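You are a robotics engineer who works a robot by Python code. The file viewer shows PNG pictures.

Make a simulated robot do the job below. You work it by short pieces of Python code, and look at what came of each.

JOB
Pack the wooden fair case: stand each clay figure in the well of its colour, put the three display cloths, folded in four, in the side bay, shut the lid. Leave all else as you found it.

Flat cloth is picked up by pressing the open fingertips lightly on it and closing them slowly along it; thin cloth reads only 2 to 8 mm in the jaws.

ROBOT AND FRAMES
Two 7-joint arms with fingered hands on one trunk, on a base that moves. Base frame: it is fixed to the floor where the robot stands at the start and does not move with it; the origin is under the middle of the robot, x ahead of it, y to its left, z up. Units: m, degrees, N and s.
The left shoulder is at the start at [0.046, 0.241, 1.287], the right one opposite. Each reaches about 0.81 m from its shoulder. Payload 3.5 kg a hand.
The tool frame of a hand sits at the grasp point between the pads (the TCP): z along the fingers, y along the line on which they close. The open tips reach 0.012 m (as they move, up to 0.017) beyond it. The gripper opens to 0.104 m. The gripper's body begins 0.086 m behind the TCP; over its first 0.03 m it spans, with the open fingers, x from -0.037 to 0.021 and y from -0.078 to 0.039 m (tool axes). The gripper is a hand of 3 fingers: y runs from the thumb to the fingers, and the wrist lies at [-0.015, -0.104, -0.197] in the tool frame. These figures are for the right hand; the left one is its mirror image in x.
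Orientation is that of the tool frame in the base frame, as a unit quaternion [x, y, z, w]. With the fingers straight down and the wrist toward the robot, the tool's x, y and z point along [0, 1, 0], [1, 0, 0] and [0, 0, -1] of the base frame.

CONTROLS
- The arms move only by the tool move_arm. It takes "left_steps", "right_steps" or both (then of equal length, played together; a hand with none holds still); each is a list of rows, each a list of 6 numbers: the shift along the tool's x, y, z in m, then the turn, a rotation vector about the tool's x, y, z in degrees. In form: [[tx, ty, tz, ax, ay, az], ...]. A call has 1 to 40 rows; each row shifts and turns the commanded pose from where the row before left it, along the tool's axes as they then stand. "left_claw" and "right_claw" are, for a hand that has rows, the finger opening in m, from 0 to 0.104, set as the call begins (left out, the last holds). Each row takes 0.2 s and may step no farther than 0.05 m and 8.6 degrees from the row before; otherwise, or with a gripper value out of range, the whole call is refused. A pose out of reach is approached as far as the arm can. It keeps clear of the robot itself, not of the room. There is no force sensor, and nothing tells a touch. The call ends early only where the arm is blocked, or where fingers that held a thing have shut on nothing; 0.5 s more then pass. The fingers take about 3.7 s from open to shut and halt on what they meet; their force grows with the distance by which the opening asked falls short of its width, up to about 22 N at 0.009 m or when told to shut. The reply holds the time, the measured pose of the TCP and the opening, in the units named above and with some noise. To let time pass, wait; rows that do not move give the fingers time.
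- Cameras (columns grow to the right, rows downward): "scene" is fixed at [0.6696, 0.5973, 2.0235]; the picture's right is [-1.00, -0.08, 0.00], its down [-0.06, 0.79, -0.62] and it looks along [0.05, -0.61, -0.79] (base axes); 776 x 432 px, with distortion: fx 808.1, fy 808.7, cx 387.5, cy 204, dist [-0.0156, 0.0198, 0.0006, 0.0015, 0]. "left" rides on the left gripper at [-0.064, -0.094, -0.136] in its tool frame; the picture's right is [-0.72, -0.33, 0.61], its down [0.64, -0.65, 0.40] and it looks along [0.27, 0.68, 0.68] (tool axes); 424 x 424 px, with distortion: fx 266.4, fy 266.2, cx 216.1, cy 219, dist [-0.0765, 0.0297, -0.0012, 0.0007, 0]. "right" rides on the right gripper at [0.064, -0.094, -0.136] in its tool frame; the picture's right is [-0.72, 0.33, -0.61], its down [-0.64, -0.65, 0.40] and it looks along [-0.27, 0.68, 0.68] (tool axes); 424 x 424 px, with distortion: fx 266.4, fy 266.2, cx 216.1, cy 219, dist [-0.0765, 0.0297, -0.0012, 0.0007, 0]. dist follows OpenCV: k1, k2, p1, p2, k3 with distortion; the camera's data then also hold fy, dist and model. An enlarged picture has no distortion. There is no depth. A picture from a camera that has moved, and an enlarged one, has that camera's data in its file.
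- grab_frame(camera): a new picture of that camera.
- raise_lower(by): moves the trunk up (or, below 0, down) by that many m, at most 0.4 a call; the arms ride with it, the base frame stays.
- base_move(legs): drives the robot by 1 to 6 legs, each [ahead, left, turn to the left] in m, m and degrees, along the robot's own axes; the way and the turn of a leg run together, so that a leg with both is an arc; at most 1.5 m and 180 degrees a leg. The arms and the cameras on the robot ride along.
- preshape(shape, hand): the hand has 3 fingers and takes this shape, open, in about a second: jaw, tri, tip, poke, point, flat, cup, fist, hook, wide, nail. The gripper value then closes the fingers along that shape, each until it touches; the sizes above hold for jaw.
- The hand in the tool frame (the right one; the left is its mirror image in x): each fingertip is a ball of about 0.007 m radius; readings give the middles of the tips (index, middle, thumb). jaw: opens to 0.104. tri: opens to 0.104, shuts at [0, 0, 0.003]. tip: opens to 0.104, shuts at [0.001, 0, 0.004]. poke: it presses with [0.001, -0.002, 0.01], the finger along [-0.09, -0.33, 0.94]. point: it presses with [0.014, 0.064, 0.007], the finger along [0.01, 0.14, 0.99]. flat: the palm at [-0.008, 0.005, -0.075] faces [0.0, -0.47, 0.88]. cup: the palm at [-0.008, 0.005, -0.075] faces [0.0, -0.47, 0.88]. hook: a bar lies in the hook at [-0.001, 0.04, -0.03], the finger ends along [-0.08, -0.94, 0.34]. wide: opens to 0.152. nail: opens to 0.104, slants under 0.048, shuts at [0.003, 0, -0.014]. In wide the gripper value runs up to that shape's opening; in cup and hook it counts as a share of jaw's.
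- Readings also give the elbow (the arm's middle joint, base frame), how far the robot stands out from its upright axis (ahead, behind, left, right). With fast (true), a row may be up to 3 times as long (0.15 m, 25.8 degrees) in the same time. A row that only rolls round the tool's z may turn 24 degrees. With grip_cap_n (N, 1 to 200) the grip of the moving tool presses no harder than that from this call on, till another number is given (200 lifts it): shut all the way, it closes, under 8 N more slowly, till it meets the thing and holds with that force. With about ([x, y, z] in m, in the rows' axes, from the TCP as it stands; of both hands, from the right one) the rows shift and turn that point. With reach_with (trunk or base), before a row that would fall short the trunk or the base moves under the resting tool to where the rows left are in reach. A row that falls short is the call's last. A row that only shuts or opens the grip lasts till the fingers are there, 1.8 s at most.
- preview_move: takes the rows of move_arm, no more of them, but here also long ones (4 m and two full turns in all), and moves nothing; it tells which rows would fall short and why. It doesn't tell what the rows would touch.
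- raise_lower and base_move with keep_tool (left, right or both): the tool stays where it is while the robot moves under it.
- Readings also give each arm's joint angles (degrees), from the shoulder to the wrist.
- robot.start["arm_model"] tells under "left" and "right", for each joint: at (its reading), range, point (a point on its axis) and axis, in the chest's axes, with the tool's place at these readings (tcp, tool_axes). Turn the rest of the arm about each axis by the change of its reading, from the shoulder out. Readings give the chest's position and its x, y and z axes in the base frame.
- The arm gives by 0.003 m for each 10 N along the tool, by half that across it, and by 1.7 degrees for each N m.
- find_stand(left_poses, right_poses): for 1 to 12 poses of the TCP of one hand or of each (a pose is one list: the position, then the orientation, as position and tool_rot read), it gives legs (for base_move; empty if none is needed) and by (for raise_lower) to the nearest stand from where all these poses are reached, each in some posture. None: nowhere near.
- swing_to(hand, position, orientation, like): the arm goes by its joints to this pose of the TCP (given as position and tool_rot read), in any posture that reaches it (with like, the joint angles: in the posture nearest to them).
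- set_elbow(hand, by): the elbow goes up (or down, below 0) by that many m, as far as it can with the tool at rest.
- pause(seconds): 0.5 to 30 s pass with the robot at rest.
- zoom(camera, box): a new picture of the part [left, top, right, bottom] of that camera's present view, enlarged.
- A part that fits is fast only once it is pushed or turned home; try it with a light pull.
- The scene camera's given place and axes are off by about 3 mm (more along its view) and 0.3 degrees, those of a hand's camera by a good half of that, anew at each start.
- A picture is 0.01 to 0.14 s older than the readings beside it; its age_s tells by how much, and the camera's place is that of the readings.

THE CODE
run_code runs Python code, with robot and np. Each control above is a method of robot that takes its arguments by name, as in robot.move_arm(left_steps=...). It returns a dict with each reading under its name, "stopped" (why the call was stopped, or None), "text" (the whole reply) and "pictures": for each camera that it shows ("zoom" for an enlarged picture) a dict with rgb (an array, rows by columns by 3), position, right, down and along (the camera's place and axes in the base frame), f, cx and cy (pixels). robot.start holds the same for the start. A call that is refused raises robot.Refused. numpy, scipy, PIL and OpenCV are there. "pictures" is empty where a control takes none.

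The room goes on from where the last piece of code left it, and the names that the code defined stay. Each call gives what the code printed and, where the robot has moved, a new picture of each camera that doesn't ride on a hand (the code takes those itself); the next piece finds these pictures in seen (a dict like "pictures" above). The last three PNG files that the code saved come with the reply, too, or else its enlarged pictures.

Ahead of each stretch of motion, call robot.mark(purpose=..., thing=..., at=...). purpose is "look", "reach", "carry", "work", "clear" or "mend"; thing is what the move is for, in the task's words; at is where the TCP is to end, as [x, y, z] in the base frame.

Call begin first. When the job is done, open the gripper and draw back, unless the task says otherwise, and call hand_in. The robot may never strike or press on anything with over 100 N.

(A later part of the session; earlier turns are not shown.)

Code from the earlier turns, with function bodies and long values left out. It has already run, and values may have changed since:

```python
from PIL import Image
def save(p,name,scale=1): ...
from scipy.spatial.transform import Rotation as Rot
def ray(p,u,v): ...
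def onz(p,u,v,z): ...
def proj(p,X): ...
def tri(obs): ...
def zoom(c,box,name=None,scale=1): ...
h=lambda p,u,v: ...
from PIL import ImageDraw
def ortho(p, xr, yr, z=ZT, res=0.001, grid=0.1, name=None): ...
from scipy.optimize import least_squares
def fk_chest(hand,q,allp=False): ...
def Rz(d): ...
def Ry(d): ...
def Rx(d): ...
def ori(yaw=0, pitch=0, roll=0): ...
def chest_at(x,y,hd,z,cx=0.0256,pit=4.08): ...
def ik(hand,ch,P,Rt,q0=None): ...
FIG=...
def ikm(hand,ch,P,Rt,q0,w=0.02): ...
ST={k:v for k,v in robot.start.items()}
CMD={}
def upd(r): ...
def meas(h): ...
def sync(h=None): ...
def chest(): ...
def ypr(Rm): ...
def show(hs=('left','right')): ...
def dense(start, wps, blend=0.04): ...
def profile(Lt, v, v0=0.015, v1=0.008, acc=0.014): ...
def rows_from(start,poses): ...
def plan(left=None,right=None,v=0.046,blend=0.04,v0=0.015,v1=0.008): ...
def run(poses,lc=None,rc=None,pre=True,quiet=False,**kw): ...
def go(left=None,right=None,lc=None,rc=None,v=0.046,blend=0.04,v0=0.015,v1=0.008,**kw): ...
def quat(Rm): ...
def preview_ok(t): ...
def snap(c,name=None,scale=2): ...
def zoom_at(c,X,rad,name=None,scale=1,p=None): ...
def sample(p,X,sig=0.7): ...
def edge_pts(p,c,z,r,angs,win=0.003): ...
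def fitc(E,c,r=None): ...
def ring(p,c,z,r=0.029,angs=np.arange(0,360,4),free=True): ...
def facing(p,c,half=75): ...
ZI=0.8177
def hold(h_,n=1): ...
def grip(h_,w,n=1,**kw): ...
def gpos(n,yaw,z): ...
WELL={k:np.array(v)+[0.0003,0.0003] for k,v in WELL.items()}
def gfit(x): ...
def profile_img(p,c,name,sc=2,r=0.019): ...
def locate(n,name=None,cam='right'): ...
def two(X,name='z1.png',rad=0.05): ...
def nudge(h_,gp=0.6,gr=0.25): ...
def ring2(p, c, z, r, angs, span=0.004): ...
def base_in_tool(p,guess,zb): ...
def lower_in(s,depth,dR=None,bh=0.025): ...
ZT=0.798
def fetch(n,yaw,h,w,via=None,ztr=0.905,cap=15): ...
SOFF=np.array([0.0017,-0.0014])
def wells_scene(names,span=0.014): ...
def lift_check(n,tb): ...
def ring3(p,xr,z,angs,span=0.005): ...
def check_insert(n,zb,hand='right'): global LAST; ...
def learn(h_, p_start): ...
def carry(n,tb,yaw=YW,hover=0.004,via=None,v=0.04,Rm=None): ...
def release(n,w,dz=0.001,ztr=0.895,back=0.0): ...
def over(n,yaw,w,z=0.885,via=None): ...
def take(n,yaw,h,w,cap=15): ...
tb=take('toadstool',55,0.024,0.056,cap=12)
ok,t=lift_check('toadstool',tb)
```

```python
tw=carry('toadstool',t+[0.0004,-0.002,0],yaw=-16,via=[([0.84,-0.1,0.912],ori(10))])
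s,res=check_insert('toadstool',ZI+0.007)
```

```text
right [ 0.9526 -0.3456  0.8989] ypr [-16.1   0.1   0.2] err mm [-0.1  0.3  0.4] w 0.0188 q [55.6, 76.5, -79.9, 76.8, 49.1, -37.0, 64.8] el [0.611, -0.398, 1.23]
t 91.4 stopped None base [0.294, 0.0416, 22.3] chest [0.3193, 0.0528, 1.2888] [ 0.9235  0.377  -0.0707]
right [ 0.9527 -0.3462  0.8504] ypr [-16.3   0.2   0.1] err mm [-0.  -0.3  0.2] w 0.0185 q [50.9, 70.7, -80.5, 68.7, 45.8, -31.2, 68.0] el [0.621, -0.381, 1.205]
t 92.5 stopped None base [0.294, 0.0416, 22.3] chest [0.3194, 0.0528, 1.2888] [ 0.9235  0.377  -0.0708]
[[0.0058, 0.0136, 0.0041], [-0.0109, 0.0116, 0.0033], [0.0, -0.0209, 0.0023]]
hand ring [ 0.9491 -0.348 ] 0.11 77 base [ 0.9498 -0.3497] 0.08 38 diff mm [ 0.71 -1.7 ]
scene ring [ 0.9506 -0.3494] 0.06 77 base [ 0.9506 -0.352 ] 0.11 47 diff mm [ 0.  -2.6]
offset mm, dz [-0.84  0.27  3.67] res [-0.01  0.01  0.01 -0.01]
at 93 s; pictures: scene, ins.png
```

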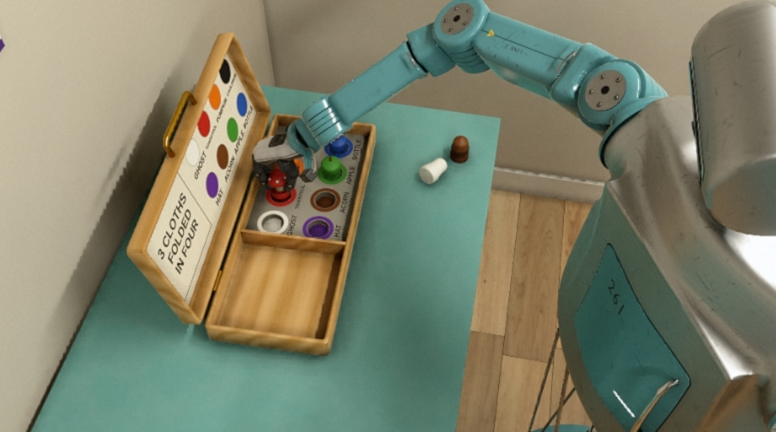

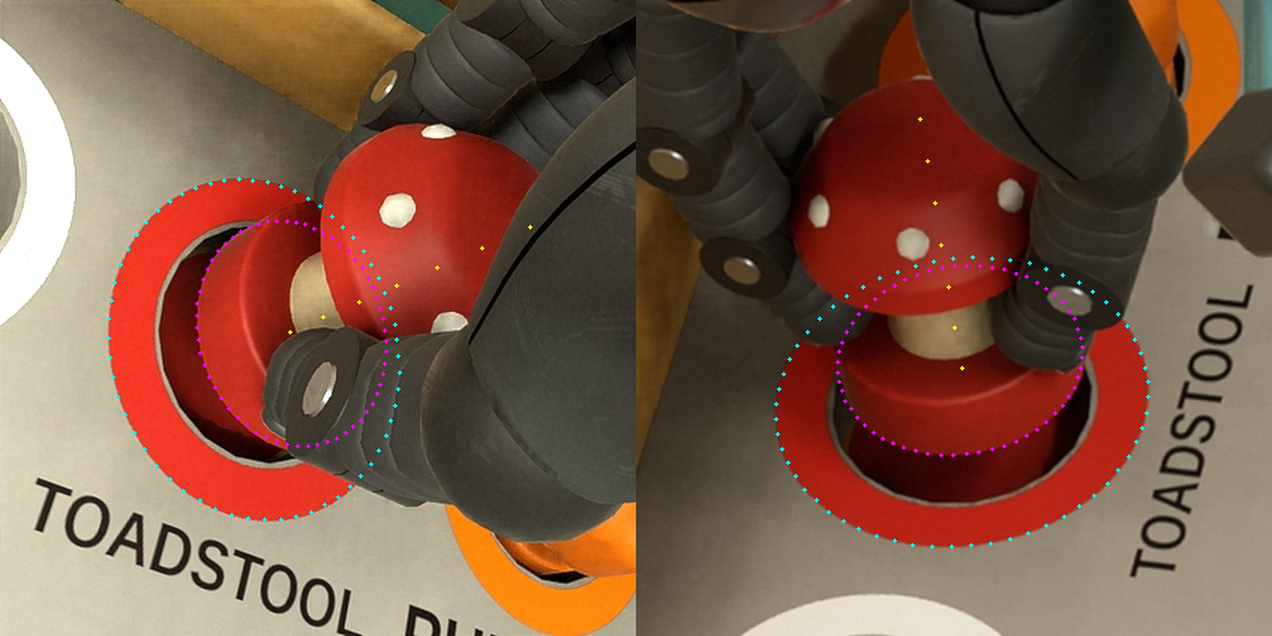

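```python
def lower_in2(n,s,zb,depth,dR):
    P,Q=CMD['right']; pm,_=meas('right')
    b=np.r_[WELL[n]+[0.0003,0]+s[:2],zb-0.002+s[2]]; rel=pm-b
    p=P-np.r_[s[0],s[1],0]-rel+dR@rel; Q=dR@Q
    go(right=[(p-[0,0,0.003],Q)],v=0.02,quiet=True,v1=0.01) if Rot.from_matrix(dR).magnitude()>0.15 else None
    go(right=[(p-[0,0,0.003],Q),(p-[0,0,depth],None)],v=0.006,blend=0.001); print(ST['right_fingertips'])
lower_in2('toadstool',s,ZI+0.007,0.0175,Rz(-26)@Ry(-3))
two([*WELL['toadstool'],0.83])
```

```text
right [ 0.9529 -0.348   0.8337] ypr [-42.1   2.8   0.7] err mm [ 0.3 -0.2  0.7] w 0.018 q [50.9, 64.0, -79.7, 66.9, 34.1, -50.2, 98.6] el [0.636, -0.357, 1.182]
t 95.6 stopped None base [0.294, 0.0416, 22.3] chest [0.3196, 0.0529, 1.2879] [ 0.9234  0.377  -0.0713]
[[0.0058, 0.0136, 0.0041], [-0.0101, 0.0115, 0.0044], [0.0005, -0.0194, 0.0021]]
at 96 s; pictures: scene, z1.png
```

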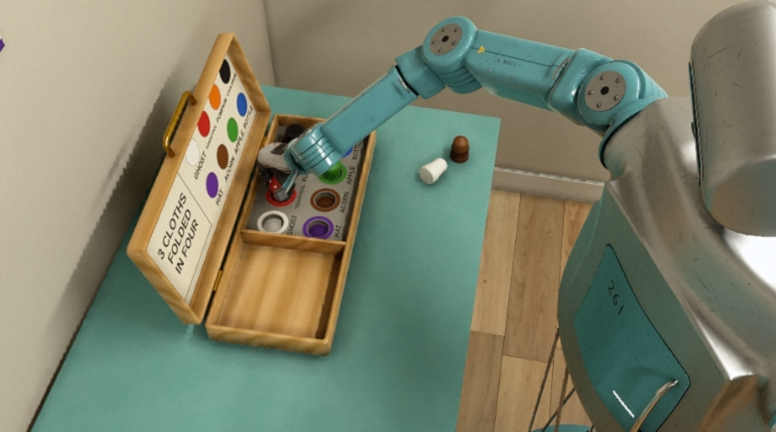

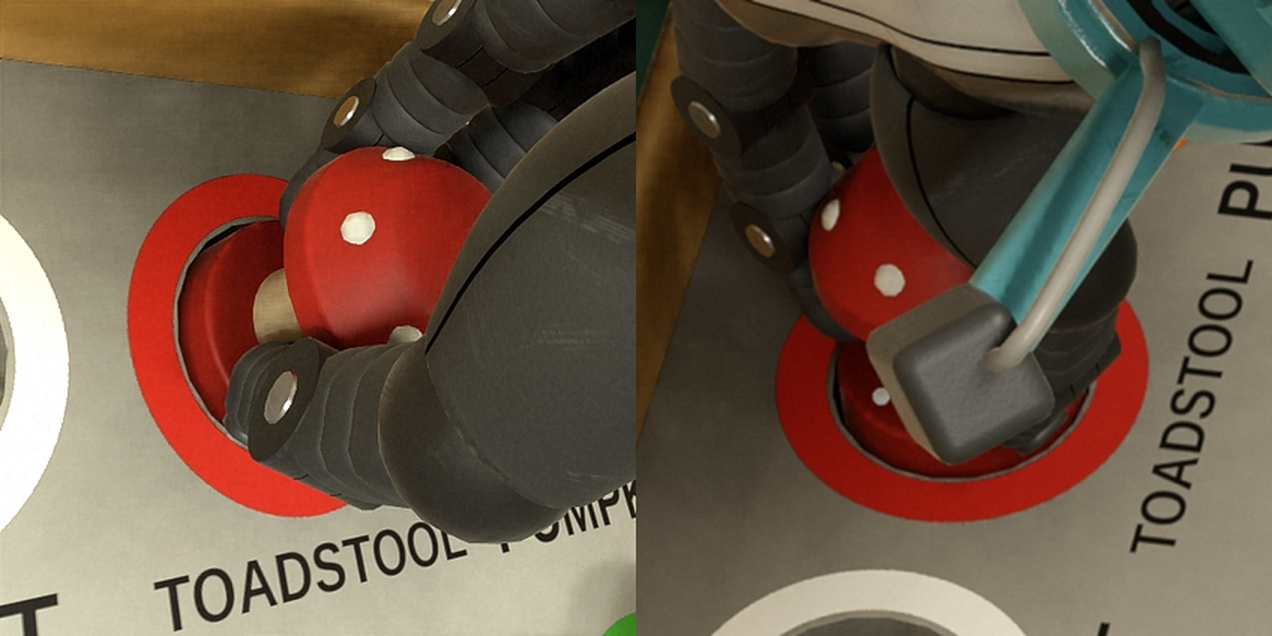

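```python
p,Q=CMD['right']; y=Q[:,1]*[1,1,0]
robot.mark(purpose='clear',thing='toadstool figure',at=[p[0],p[1],0.895])
ps=[(p-y*b+[0,0,z],Q) for b,z in ((0,0),(0.001,0),(0.002,0.001),(0.003,0.003),(0.003,0.005),(0.003,0.009),(0.003,0.018),(0.003,0.038),(0.003,0.062))]
run({'right':ps},rc=0.049)
over('hat',62,0.060,via=[([0.85,-0.1,0.915],ori(5))])
x=locate('hat','z1.png')
zs=zoom_at('scene',[0.9,-0.38,0.83],0.08,'z2.png')
```

```text
right [ 0.9502 -0.3464  0.8961] ypr [-42.2   2.8   0.7] err mm [-0.1 -0.6  1.1] w 0.049 q [54.4, 71.6, -76.5, 79.0, 37.0, -58.3, 95.2] el [0.624, -0.382, 1.214]
t 98.9 stopped None base [0.294, 0.0416, 22.3] chest [0.3195, 0.0529, 1.2879] [ 0.9235  0.377  -0.0713]
right [0.6801 0.3198 0.885 ] ypr [62.  -0.1  0.1] err mm [ 0.1 -0.1  0. ] w 0.0583 q [64.6, 3.4, -91.4, 78.9, 34.4, -54.4, 48.8] el [0.668, -0.053, 1.136]
t 103.0 stopped None base [0.294, 0.0416, 22.3] chest [0.3196, 0.0529, 1.2877] [ 0.9235  0.377  -0.0714]
hat [0.6821 0.3183] 0.01 47 was (0.6818, 0.319)
at 103 s; pictures: scene, z1.png, z2.png
```

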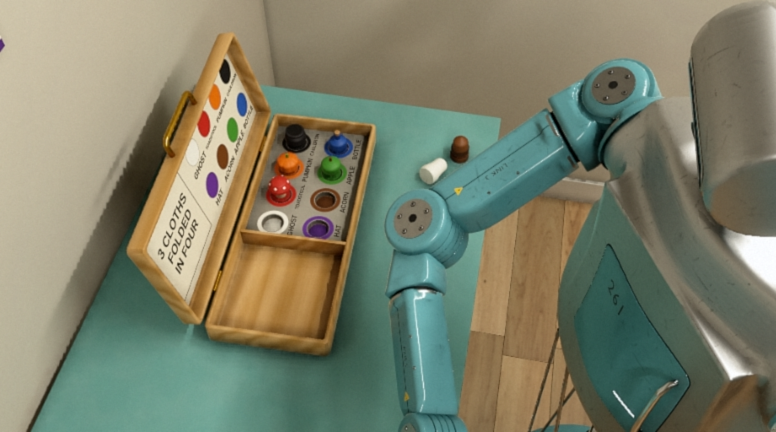

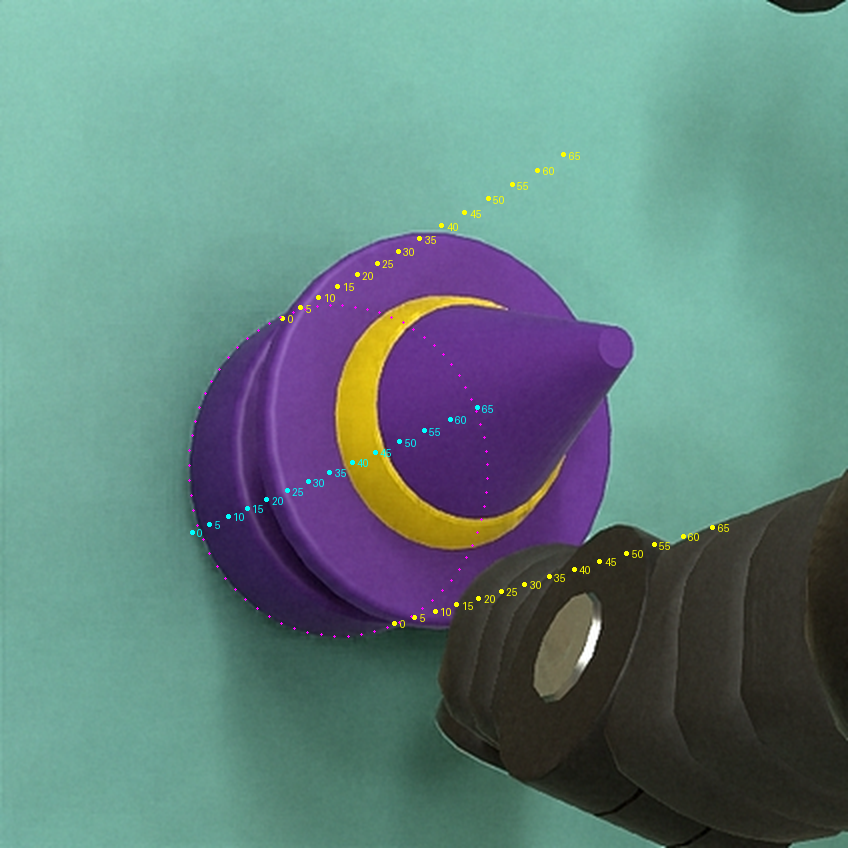

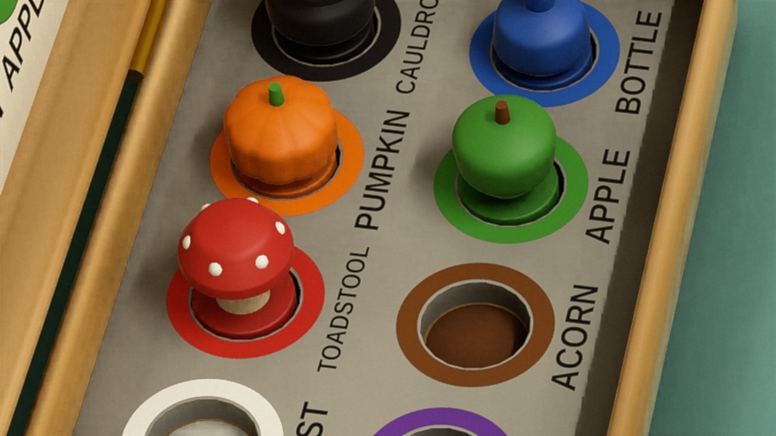

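```python
FIG['hat']=(0.682,0.3185)
tb=take('hat',62,0.0185,0.056,cap=12)
ok,t=lift_check('hat',tb)
if ok:
    tw=carry('hat',t+[0.0004,-0.002,0],yaw=-8)
    s,res=check_insert('hat',ZI+0.007)
```

```text
right [0.6803 0.3189 0.8209] ypr [61.9 -0.1  0.2] err mm [ 0.1 -0.5  0.4] w 0.0554 q [59.0, 0.3, -94.4, 67.6, 30.5, -45.2, 48.4] el [0.646, -0.044, 1.111]
t 104.5 stopped None base [0.294, 0.0416, 22.3] chest [0.3196, 0.053, 1.2876] [ 0.9234  0.377  -0.0714]
right [0.6802 0.3189 0.8211] ypr [61.9 -0.1  0.2] err mm [-0.1 -0.2  0.4] w 0.0292 q [59.0, 0.3, -94.4, 67.6, 30.4, -45.2, 48.5] el [0.646, -0.044, 1.111]
t 106.4 stopped None base [0.294, 0.0416, 22.3] chest [0.3195, 0.0529, 1.2876] [ 0.9235  0.377  -0.0714]
[[0.0066, 0.0189, 0.0043], [-0.0109, 0.0199, 0.0041], [-0.0002, -0.0239, 0.0029]]
base [0.6827 0.3181] 0.1 38 tool [-0.0027  0.0005  0.0231]
0.0286 [[0.0062, 0.0183, 0.0044], [-0.0109, 0.0199, 0.0041], [-0.0002, -0.0239, 0.0029]]
base [0.6837 0.3181] 0.12 38 tool [-0.0037  0.0009  0.0231]
holds True
right [ 0.8695 -0.2708  0.8927] ypr [-7.9  0.2  0.1] err mm [-0.  -0.  -0.4] w 0.0278 q [48.3, 83.7, -79.7, 103.9, 29.5, -43.1, 84.6] el [0.584, -0.419, 1.246]
t 111.7 stopped None base [0.294, 0.0416, 22.3] chest [0.3197, 0.0529, 1.2879] [ 0.9235  0.377  -0.0714]
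right [ 0.8696 -0.2702  0.8452] ypr [-7.7  0.2  0.1] err mm [0.1 0.6 0.4] w 0.028 q [48.7, 78.1, -86.5, 96.7, 22.1, -38.9, 92.0] el [0.598, -0.405, 1.224]
t 112.8 stopped None base [0.294, 0.0416, 22.3] chest [0.3194, 0.0528, 1.2886] [ 0.9235  0.377  -0.0709]
[[0.0064, 0.017, 0.0028], [-0.0109, 0.0199, 0.0041], [-0.0002, -0.0246, 0.003]]
hand ring [ 0.8679 -0.2742] 0.08 75 base [ 0.8681 -0.2776] 0.08 37 diff mm [ 0.22 -3.4 ]
scene ring [ 0.8693 -0.2752] 0.09 68 base [ 0.8691 -0.2806] 0.06 42 diff mm [-0.27 -5.45]
offset mm, dz [-1.27 -2.23  3.62] res [ 0.4  -0.61 -0.4   0.61]
at 113 s; pictures: scene, grip.png, ins.png
```

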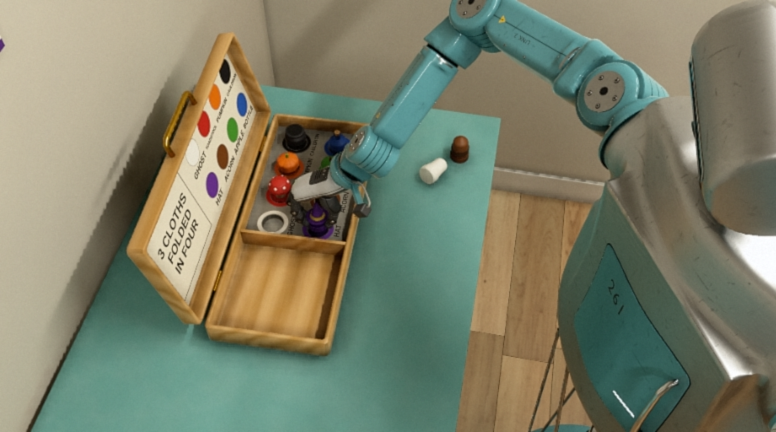

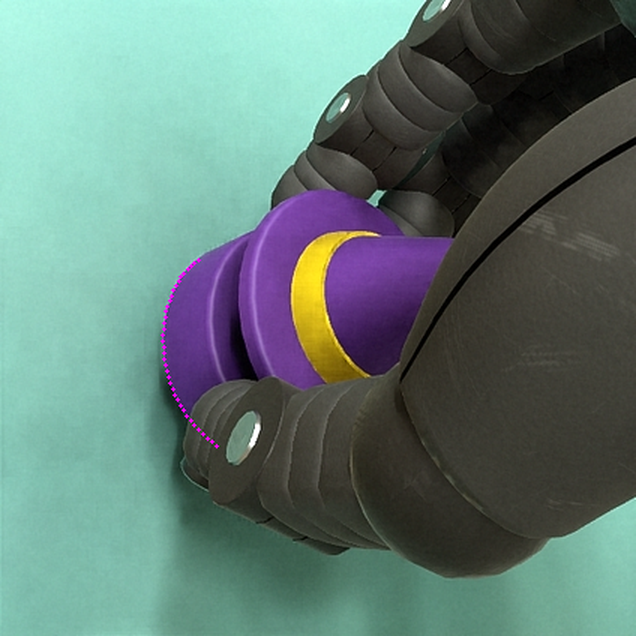

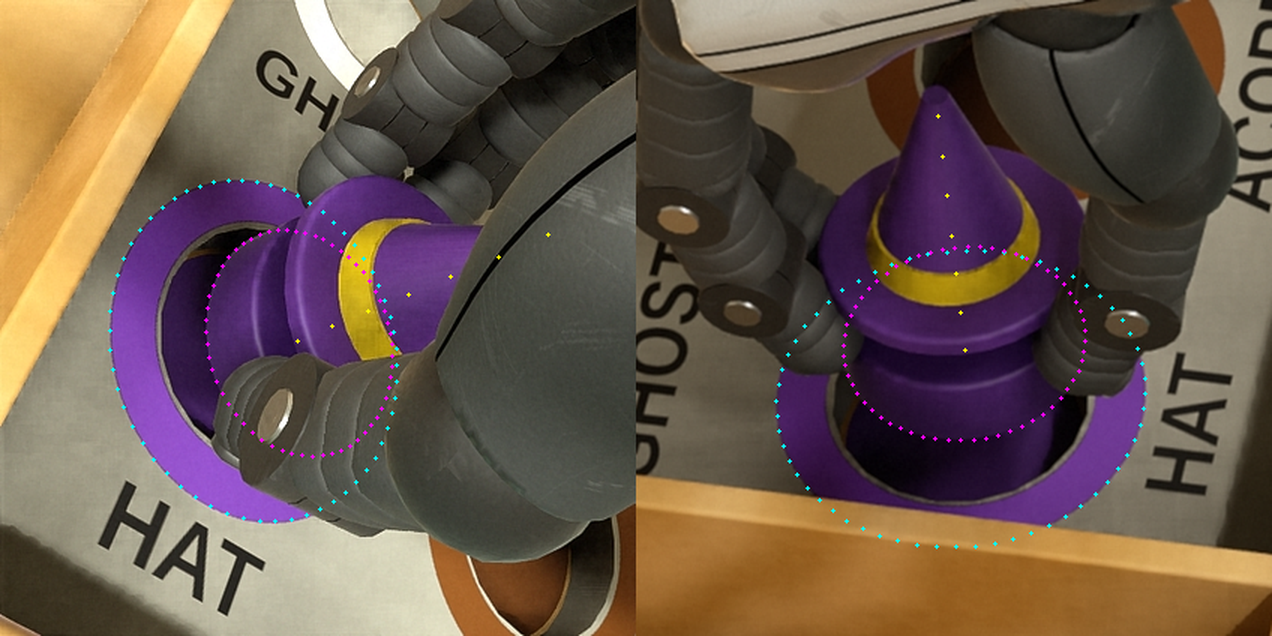

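```python
ph=LAST['hand'][2]; ps_=LAST['scene'][2]
b=np.r_[WELL['hat']+s[:2],ZI+0.005+s[2]]
o,d=ray(ps_,(935-636)/1.5+176,97/1.5); o=o-np.r_[SOFF,0]
# tip lies 66 mm from the base centre
for Lh in (0.064,0.066,0.068):
    f=least_squares(lambda t:np.linalg.norm(o+d*t[0]-b)-Lh,[1.3]).x[0]; ax=(o+d*f-b)/Lh; print(Lh,ax,np.degrees(np.arcsin(ax[:2])))
# tip height from the standing pictures: use the hand view just taken of the band
a=zoom_at('right',[*WELL['hat'],0.85],0.04); im=Image.fromarray(a['rgb']).resize((848,848),Image.LANCZOS); dr=ImageDraw.Draw(im)
for tl,col in ((0,(0,255,255)),(8,(255,0,0))):
    Rm=Rx(-tl); an=np.radians(np.arange(0,360,6))
    for r_,z_ in ((0.019,0.002),(0.019,0.0135),(0.022,0.0255),(0.0125,0.0325)):
        X=b+(Rm@np.c_[r_*np.cos(an),r_*np.sin(an),np.full(len(an),z_)].T).T
        for u,v in (proj(a,X)+0.25)*2: dr.ellipse([u-1.5,v-1.5,u+1.5,v+1.5],fill=col)
im.save('z1.png')
```

```text
0.064 [ 0.0043 -0.0118  0.9999] [ 0.2486 -0.6781]
0.066 [-0.0011  0.0119  0.9999] [-0.0639  0.6843]
0.068 [-0.0062  0.0339  0.9994] [-0.3527  1.9435]
at 113 s; pictures: z1.png
```

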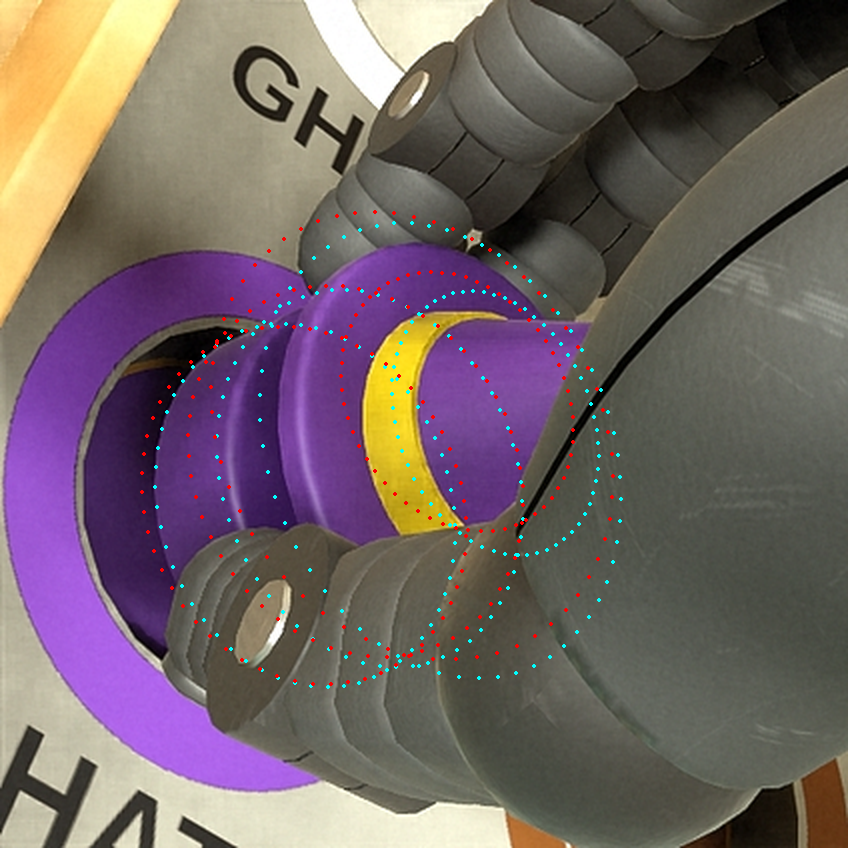

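```python
def shifted(p,off):
    q=dict(p); q['position']=p['position']-np.r_[off,0]; return q
Sg=shifted(ps_,LAST['scene'][3]-WELL['hat']); Hg=shifted(a,LAST['hand'][3]-WELL['hat'])
H=lambda L_:[(Hg,u/2-.25,v/2-.25) for u,v in L_]; Sx=lambda L_:[(Sg,(u-636)/1.5+176,v/1.5) for u,v in L_]
c1=H([(215,345),(180,380),(160,440),(155,500),(165,550)])+Sx([(880,410),(920,435),(965,441),(1010,432)])
c2=H([(310,295),(285,360),(279,430),(290,510)])+Sx([(850,320),(900,348),(960,353),(1020,335)])
c3=H([(400,243),(460,255),(510,290)])+Sx([(850,180),(885,158),(1040,165)])
def res_(x):
    c=x[:3]; ax=np.r_[x[3],x[4],1]; ax/=np.linalg.norm(ax); out=[]
    for L_,r_,z_ in ((c1,0.019,0.002),(c2,x[5],x[6]),(c3,x[5],x[6]+0.0025)):
        for p,u,v in L_:
            o,d=ray(p,u,v); cc=c+ax*z_; X=o+d*((cc-o)@ax)/(d@ax); out.append((np.linalg.norm(X-cc)-r_)*1000)
    o,d=ray(*Sx([(935,97)])[0]); w=c+ax*0.061-o; out+=list(np.cross(w,d)*500)
    return out+[(x[5]-0.0215)*500,(x[6]-0.024)*300]
f=least_squares(res_,[*b,0,0,0.022,0.024]); print(f.x,(f.x[:2]-WELL['hat'])*1000,(f.x[2]-ZI)*1000,np.degrees(f.x[3:5]),np.round(f.fun,2))
```

```text
[ 0.8659 -0.276   0.8252  0.0263 -0.0797  0.021   0.0243] [-2.0126 -2.1037] 7.4998281607489 [ 1.5089 -4.5671] [ 0.74  0.85  0.37  0.43  0.2  -0.85 -0.23 -0.16 -0.45  0.8   0.54  0.56
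  0.89 -0.31 -0.41 -0.75 -1.32  0.21 -0.67 -1.51  1.34  1.15 -0.64  0.19
 -0.18  0.18 -0.25  0.09]
at 113 s; pictures: none, as the robot has not moved
```

```python
lower_in2('hat',np.array([-0.0015,-0.002,0.0025]),ZI+0.007,0.0145,Rx(-4.3)@Ry(-1.3))
two([*WELL['hat'],0.83])
```

```text
right [ 0.8706 -0.2667  0.8308] ypr [-8.   1.7 -4.3] err mm [-0.   0.2  0.7] w 0.0281 q [47.4, 74.3, -86.4, 95.6, 17.4, -44.8, 93.8] el [0.606, -0.395, 1.209]
t 114.5 stopped None base [0.294, 0.0416, 22.3] chest [0.3194, 0.0529, 1.2886] [ 0.9235  0.377  -0.0709]
[[0.0064, 0.017, 0.0028], [-0.0109, 0.0199, 0.0041], [-0.0002, -0.0246, 0.003]]
at 115 s; pictures: scene, z1.png
```

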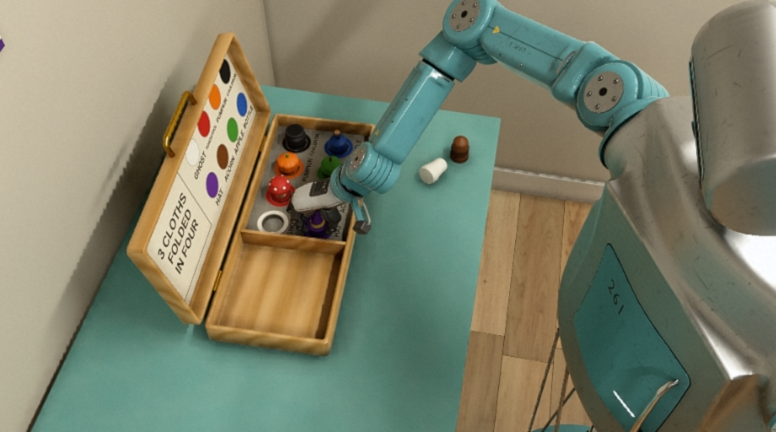

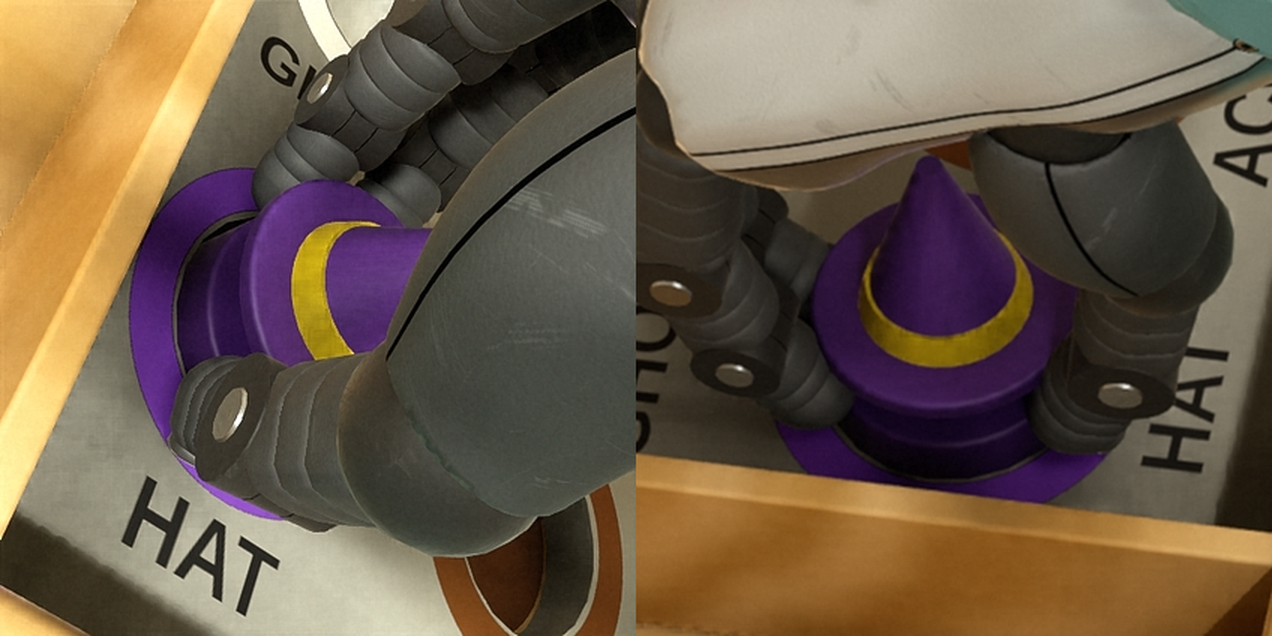

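```python
p,Q=CMD['right']; y=Q[:,1]*[1,1,0]
robot.mark(purpose='clear',thing='hat figure',at=[0.81,-0.34,1.0])
ps=[(p-y*b+[0,0,z],Q) for b,z in ((0,0),(0.001,0),(0.002,0.001),(0.003,0.002),(0.003,0.005),(0.003,0.014))]
keep=CMD['right']; CMD['right']=ps[-1]
ps+=plan(right=[([p[0]-0.003,p[1],0.93],None),([0.81,-0.34,1.0],ori(-13))],v0=0.02,v1=0.015)['right']; CMD['right']=keep
run({'right':ps},rc=0.051)
zs=zoom_at('scene',[0.9,-0.36,0.83],0.09,'z2.png')
robot.mark(purpose='reach',thing='acorn figure',at=[*FIG['acorn'],0.829])
r=upd(robot.base_move(legs=[[0,0,-22]])); print(r['stopped'])
r=upd(robot.raise_lower(by=-0.1)); sync(); show(); print(ST['stands out'],ST['trunk travel left (down, up)'])
pl=snap('left','l.png')
```

```text
right [ 0.8098 -0.3396  1.0007] ypr [-12.9   0.1   0.1] err mm [-0.2  0.4  0.7] w 0.0512 q [57.0, 108.5, -80.9, 121.3, 44.2, -43.9, 76.1] el [0.492, -0.455, 1.332]
t 118.6 stopped None base [0.294, 0.0416, 22.3] chest [0.3195, 0.0529, 1.2879] [ 0.9234  0.3771 -0.0712]
None
left [0.9287 0.4318 1.0222] ypr [ 0.4 -0.3 -0.2] err mm [0. 0. 0.] w 0.1036 q [74.3, 47.8, -41.8, 77.0, 55.6, -78.8, 16.0] el [0.57, 0.496, 1.117]
right [ 0.6299 -0.5038  0.9013] ypr [-34.8   0.1  -0.1] err mm [0. 0. 0.] w 0.0512 q [43.1, 114.8, -71.7, 124.7, 38.0, -36.2, 87.4] el [0.319, -0.482, 1.274]
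t 121.8 stopped None base [0.2959, 0.0415, 0.3] chest [0.3463, 0.0434, 1.188] [ 0.9899  0.0066 -0.1416]
[0.71, 0.24, 0.52, 0.6] [-0.282, 0.472]
at 122 s; pictures: scene, z2.png, l.png
```

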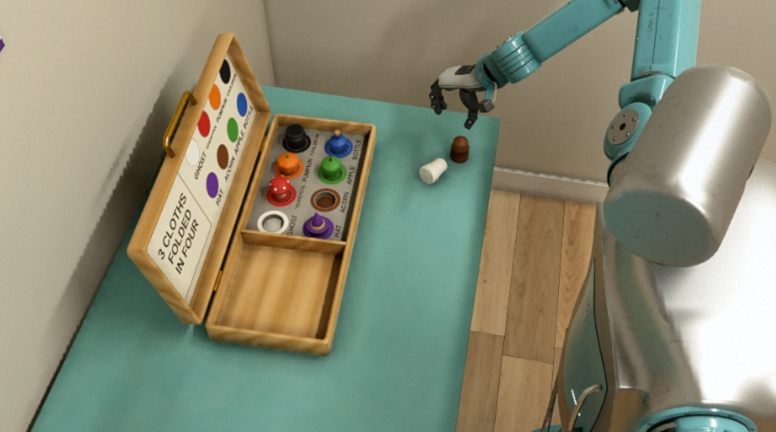

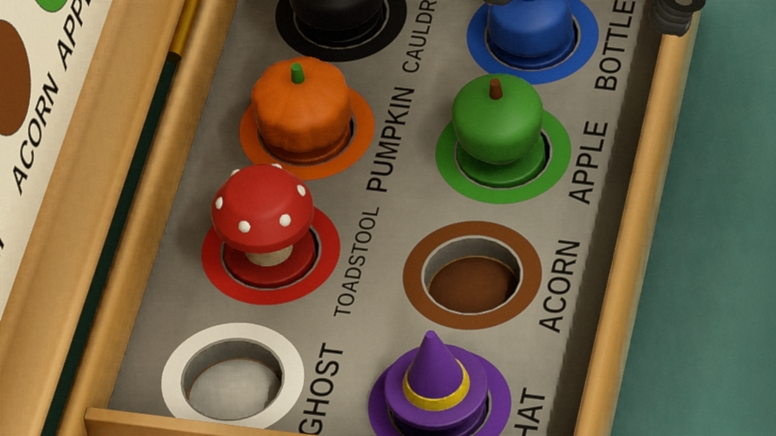

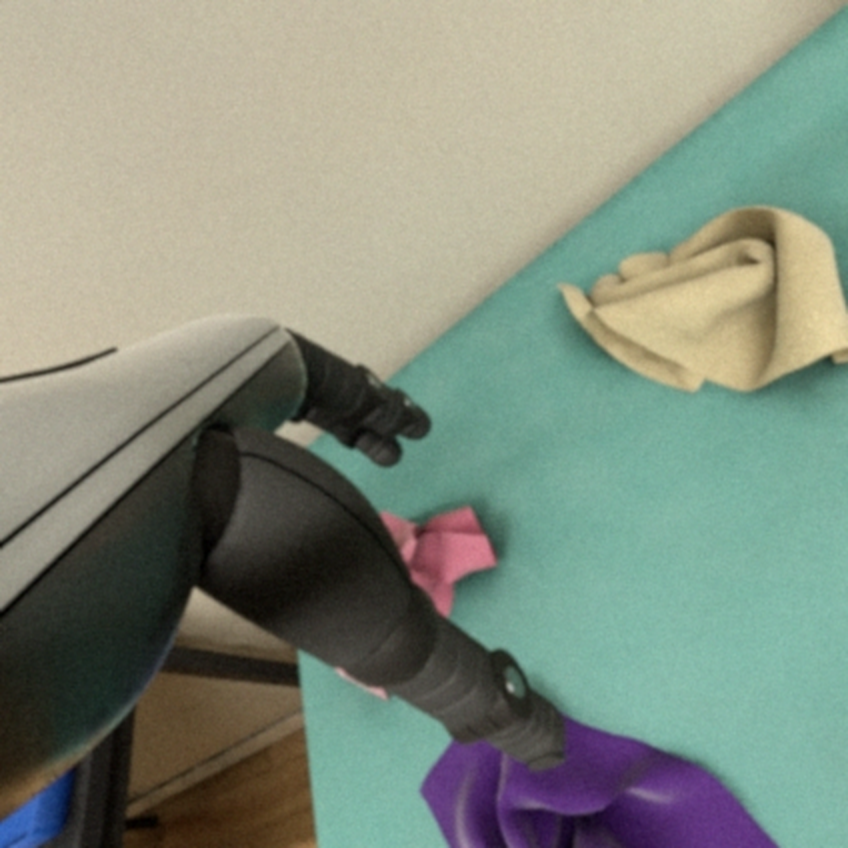

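```python
x=locate('acorn','z1.png')
ZGH=zoom_at('right',[0.66,-0.44,0.815],0.045,'z2.png',2)
```

```text
acorn [ 0.6115 -0.4898] 0.01 47 was (0.611, -0.489)
at 122 s; pictures: z1.png, z2.png
```

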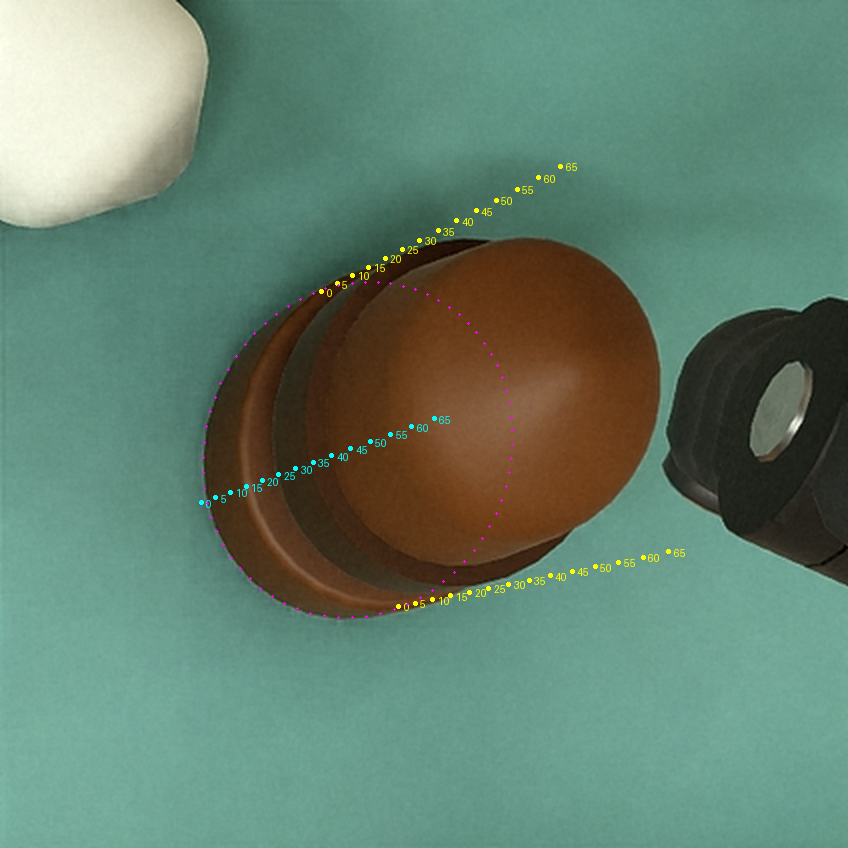

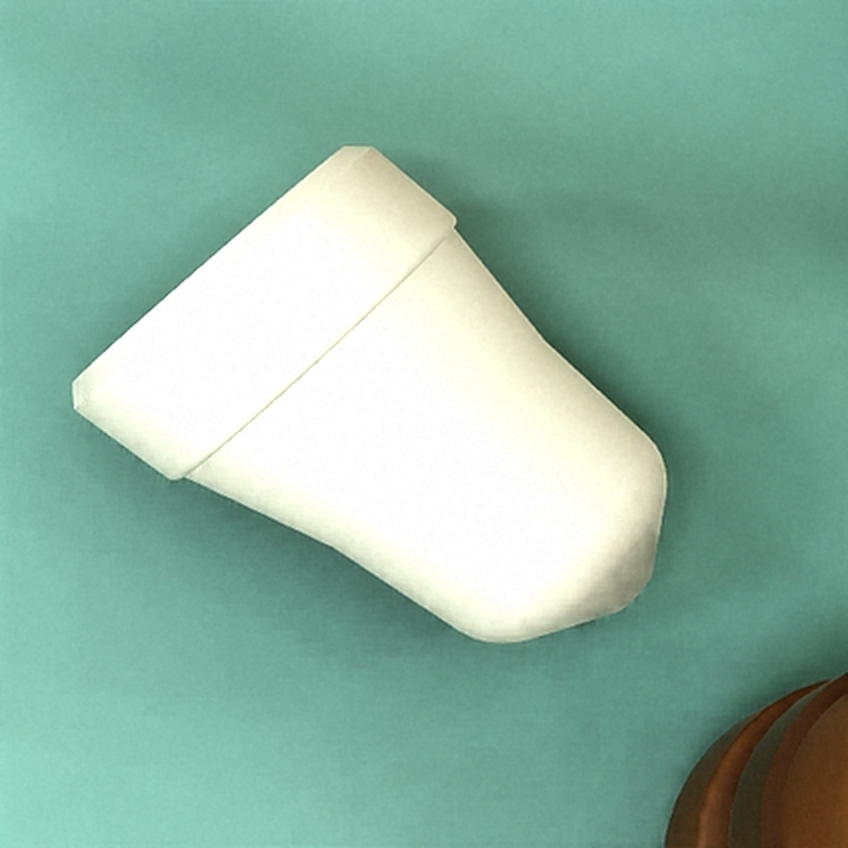

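```python
FIG['acorn']=(0.6113,-0.4895)
g=gpos('acorn',-35,0.875)
go(right=[(g,ori(-35))],rc=0.052,v=0.025,v1=0.015,quiet=True)
tb=take('acorn',-35,0.0255,0.052,cap=14)
ok,t=lift_check('acorn',tb)
if ok:
    tw=carry('acorn',t+[0.0004,-0.002,0],yaw=-6)
    s,res=check_insert('acorn',ZI+0.007)
```

```text
right [ 0.6133 -0.4878  0.8269] ypr [-34.8   0.1  -0.1] err mm [ 0.9  0.1 -0.6] w 0.0512 q [47.3, 106.0, -87.1, 122.9, 15.9, -38.4, 104.0] el [0.336, -0.495, 1.229]
t 124.0 stopped None base [0.296, 0.0415, 0.3] chest [0.347, 0.0436, 1.1879] [ 0.9898  0.0066 -0.1423]
right [ 0.6135 -0.4877  0.8267] ypr [-34.8   0.1  -0.1] err mm [ 0.5  0.1 -0.4] w 0.0299 q [47.2, 106.0, -87.1, 122.8, 15.9, -38.4, 104.0] el [0.337, -0.495, 1.229]
t 125.7 stopped None base [0.296, 0.0415, 0.3] chest [0.347, 0.0436, 1.1878] [ 0.9898  0.0066 -0.1423]
[[0.0061, 0.0207, 0.0031], [-0.0107, 0.0211, 0.0046], [0.0001, -0.0227, 0.0037]]
base [ 0.6119 -0.4905] 0.04 38 tool [-0.0031  0.0002  0.0287]
0.0298 [[0.0064, 0.0195, 0.0043], [-0.0107, 0.0211, 0.0046], [0.0003, -0.0248, 0.0029]]
base [ 0.6119 -0.4896] 0.05 38 tool [-0.0029 -0.0002  0.0287]
holds True
right [ 0.8652 -0.3388  0.8983] ypr [-6.   0.2  0.1] err mm [-0.3  0.9 -0.4] w 0.0302 q [55.7, 62.0, -50.2, 97.3, 49.3, -62.9, 39.4] el [0.501, -0.452, 1.089]
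t 129.7 stopped None base [0.296, 0.0415, 0.3] chest [0.3472, 0.0435, 1.1872] [ 0.9897  0.0066 -0.1428]
right [ 0.866  -0.3395  0.8504] ypr [-6.   0.2  0.1] err mm [ 0.5  0.2 -0. ] w 0.0296 q [51.2, 59.8, -51.5, 93.5, 45.2, -56.9, 40.3] el [0.5, -0.445, 1.071]
t 130.8 stopped None base [0.296, 0.0415, 0.3] chest [0.3473, 0.0435, 1.1872] [ 0.9897  0.0066 -0.143 ]
[[0.0067, 0.0215, 0.0054], [-0.0107, 0.0211, 0.0046], [0.0006, -0.0234, 0.0036]]
hand ring [ 0.8632 -0.3422] 0.1 74 base [ 0.8652 -0.3415] 0.05 37 diff mm [2.03 0.75]
scene ring [ 0.8644 -0.3431] 0.05 77 base [ 0.8661 -0.3427] 0.05 47 diff mm [1.78 0.39]
offset mm, dz [1.6  1.13 0.9 ] res [ 0.03 -0.03 -0.03  0.03]
at 131 s; pictures: scene, grip.png, ins.png
```

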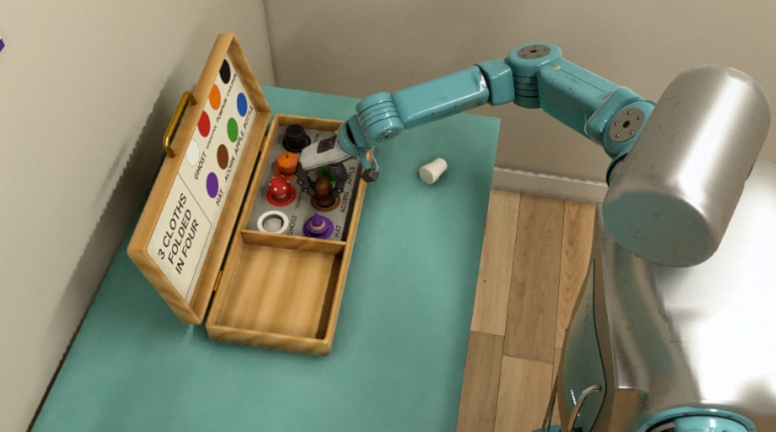

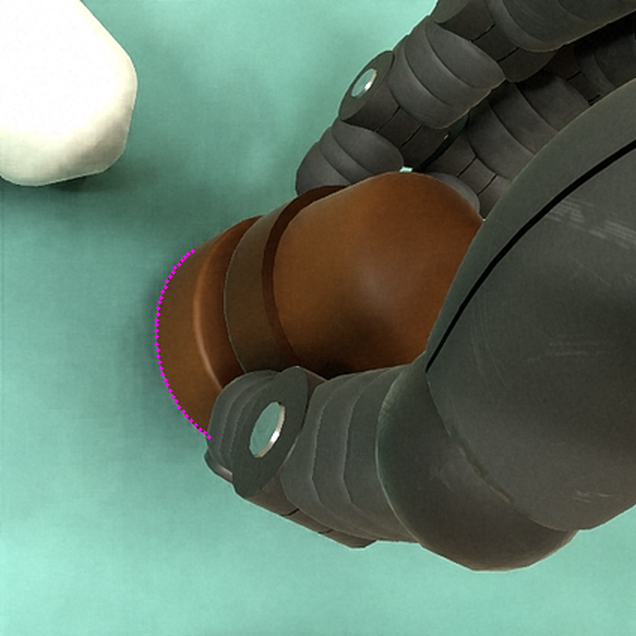

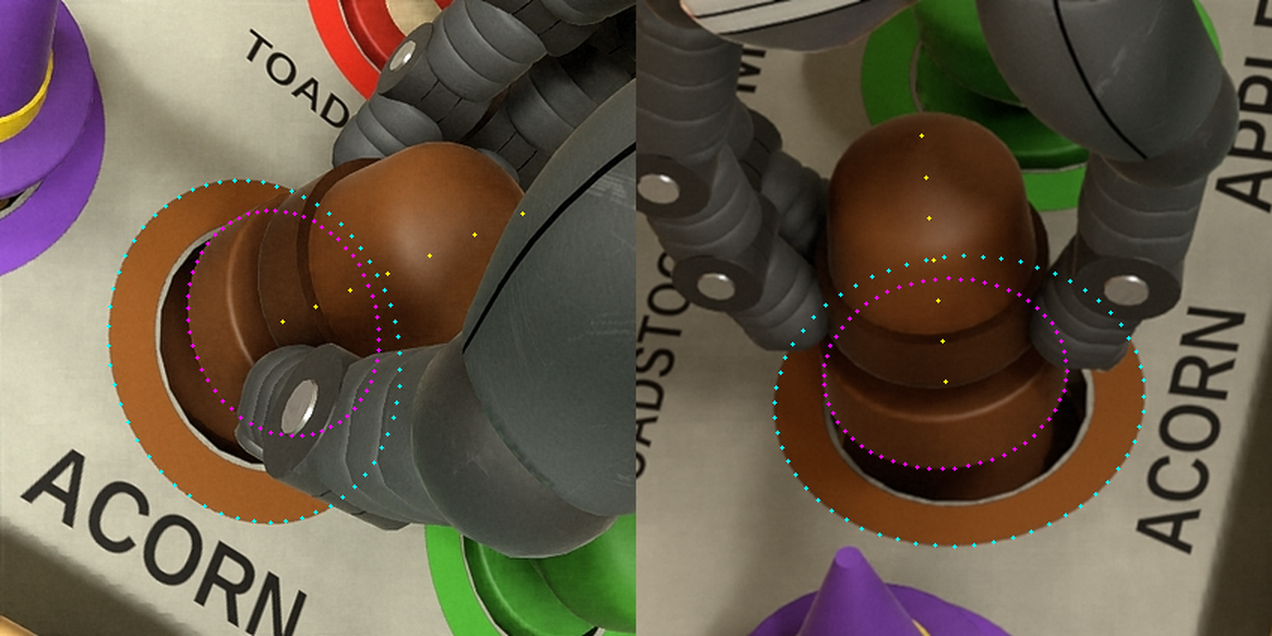

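```python
lower_in(s,0.005+s[2]+0.0115)
two([*WELL['acorn'],0.83])
G=lambda u,v,z:onz(ZGH,u/2-.25,v/2-.25,z)
gb=(G(73,385,0.817)+G(345,146,0.817))/2; gm=(G(335,547,0.814)+G(543,340,0.814))/2; gh=(G(478,640,0.8125)+G(662,460,0.8125))/2; gt=G(640,592,0.8112)
print(gb,gm,gh,gt,np.linalg.norm(gm-gb),np.linalg.norm(gh-gb),np.linalg.norm(gt-gb),np.linalg.norm(G(335,547,0.814)-G(543,340,0.814)),np.linalg.norm(G(478,640,0.8125)-G(662,460,0.8125)))
ga=(gh-gb)/np.linalg.norm(gh-gb); print(ga,np.degrees(np.arctan2(ga[1],ga[0])))
gy=np.degrees(np.arctan2(ga[1],ga[0]))+90
Rg=ori(gy,0,48); Pg=gb+ga*0.038+[0,0,0.001]-Rg@np.array([-0.0025,-0.001,0.0037]); print(Pg,gy)
q=ST['right_joint angles']
for f in np.linspace(0,1,6):
    P=np.array([0.86,-0.34,0.9])*(1-f)+f*(Pg+[0,0,0.05]); q,e,m,el=ikm('right',chest(),P,ori(-6+(gy+6)*f,0,48*f),q); print(np.round(q),round(e,4),round(m),el.round(2))
q,e,m,el=ikm('right',chest(),Pg,Rg,q); print(np.round(q),round(e,4),round(m),el.round(2))
```

```text
right [ 0.8643 -0.3403  0.8334] ypr [-6.   0.2  0.1] err mm [0.1 0.4 0.4] w 0.0296 q [49.5, 59.1, -51.9, 92.1, 43.8, -54.7, 40.7] el [0.499, -0.443, 1.065]
t 132.1 stopped None base [0.296, 0.0415, 0.3] chest [0.3472, 0.0435, 1.1872] [ 0.9897  0.0066 -0.1429]
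[[0.0067, 0.0215, 0.0054], [-0.0107, 0.0211, 0.0046], [0.0006, -0.0234, 0.0036]]
[ 0.6762 -0.4166  0.817 ] [ 0.6582 -0.4409  0.814 ] [ 0.6464 -0.4558  0.8125] [ 0.6413 -0.4638  0.8112] 0.03043897745315839 0.04952779981161834 0.059046044286959865 0.03221335038226238 0.028966627056898744
[-0.6027 -0.7928 -0.0909] -127.24489681286718
[ 0.6535 -0.4482  0.8189] -37.24489681286718
[ 55.  63. -49.  99.  49. -63.  40.] 0.0 45 [ 0.5  -0.45  1.09]
[ 46.  75. -48. 105.  56. -51.  50.] 0.0 39 [ 0.45 -0.48  1.12]
[ 40.  89. -53. 109.  60. -32.  61.] 0.0 35 [ 0.4  -0.5   1.17]
[ 42.  99. -68. 112.  52. -13.  80.] 0.0 32 [ 0.37 -0.5   1.21]
[ 35. 105. -75. 112.  98.  11.  42.] 0.0 32 [ 0.35 -0.5   1.23]
[ 30. 107. -85. 109.  84.  31.  63.] 0.0 35 [ 0.35 -0.49  1.24]
[ 28.  98. -87. 102.  85.  35.  60.] 0.0 42 [ 0.37 -0.5   1.2 ]
at 132 s; pictures: scene, z1.png
```

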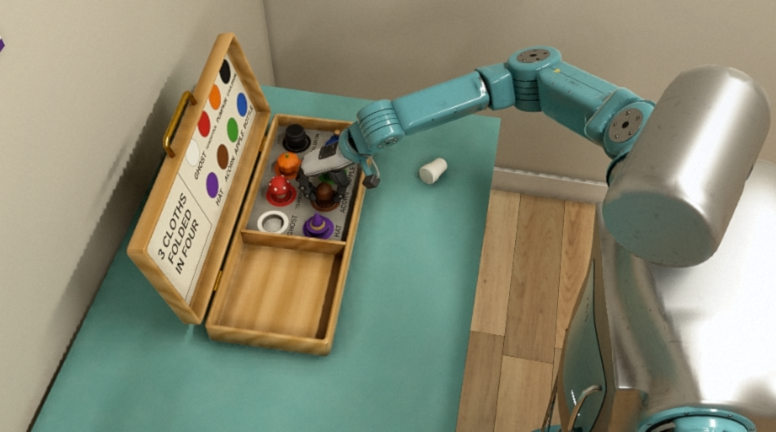

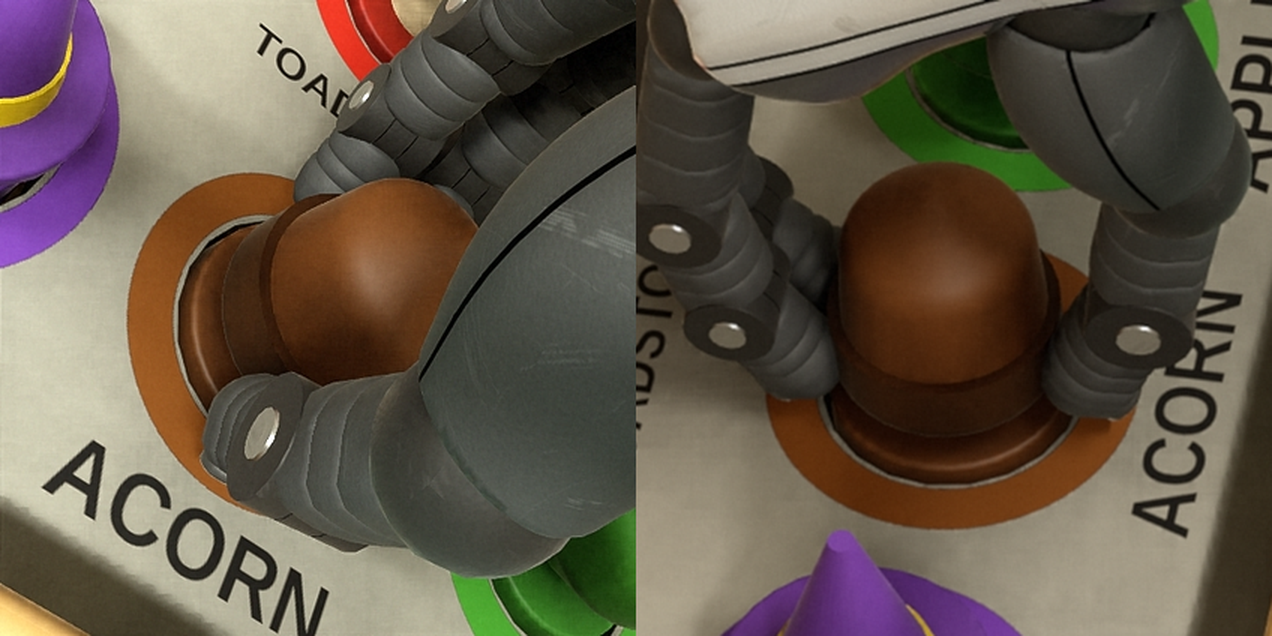

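```python
release('acorn',0.046,0.001,ztr=0.90)
robot.mark(purpose='mend',thing='ghost figure',at=list(Pg))
p0=CMD['right'][0]
pre=Pg+[0,0,0.035]
go(right=[([0.74,-0.41,0.905],ori(-22,0,22)),(pre+[0,0,0.02],Rg),(pre,None)],rc=0.05,v0=0.02,v1=0.012); learn('right',p0)
two(gb+ga*0.03,rad=0.06)
zs=zoom_at('scene',[0.9,-0.36,0.83],0.09,'z2.png')
```

```text
right [ 0.6541 -0.4478  0.8534] ypr [-36.9   0.3  48.2] err mm [ 0.6  0.4 -0.5] w 0.049 q [100.4, 113.5, -135.2, 106.8, 36.7, 10.4, 94.2] el [0.269, -0.482, 1.161]
t 137.3 stopped None base [0.296, 0.0415, 0.3] chest [0.3471, 0.0435, 1.1878] [ 0.9898  0.0066 -0.1425]
at 137 s; pictures: scene, z1.png, z2.png
```

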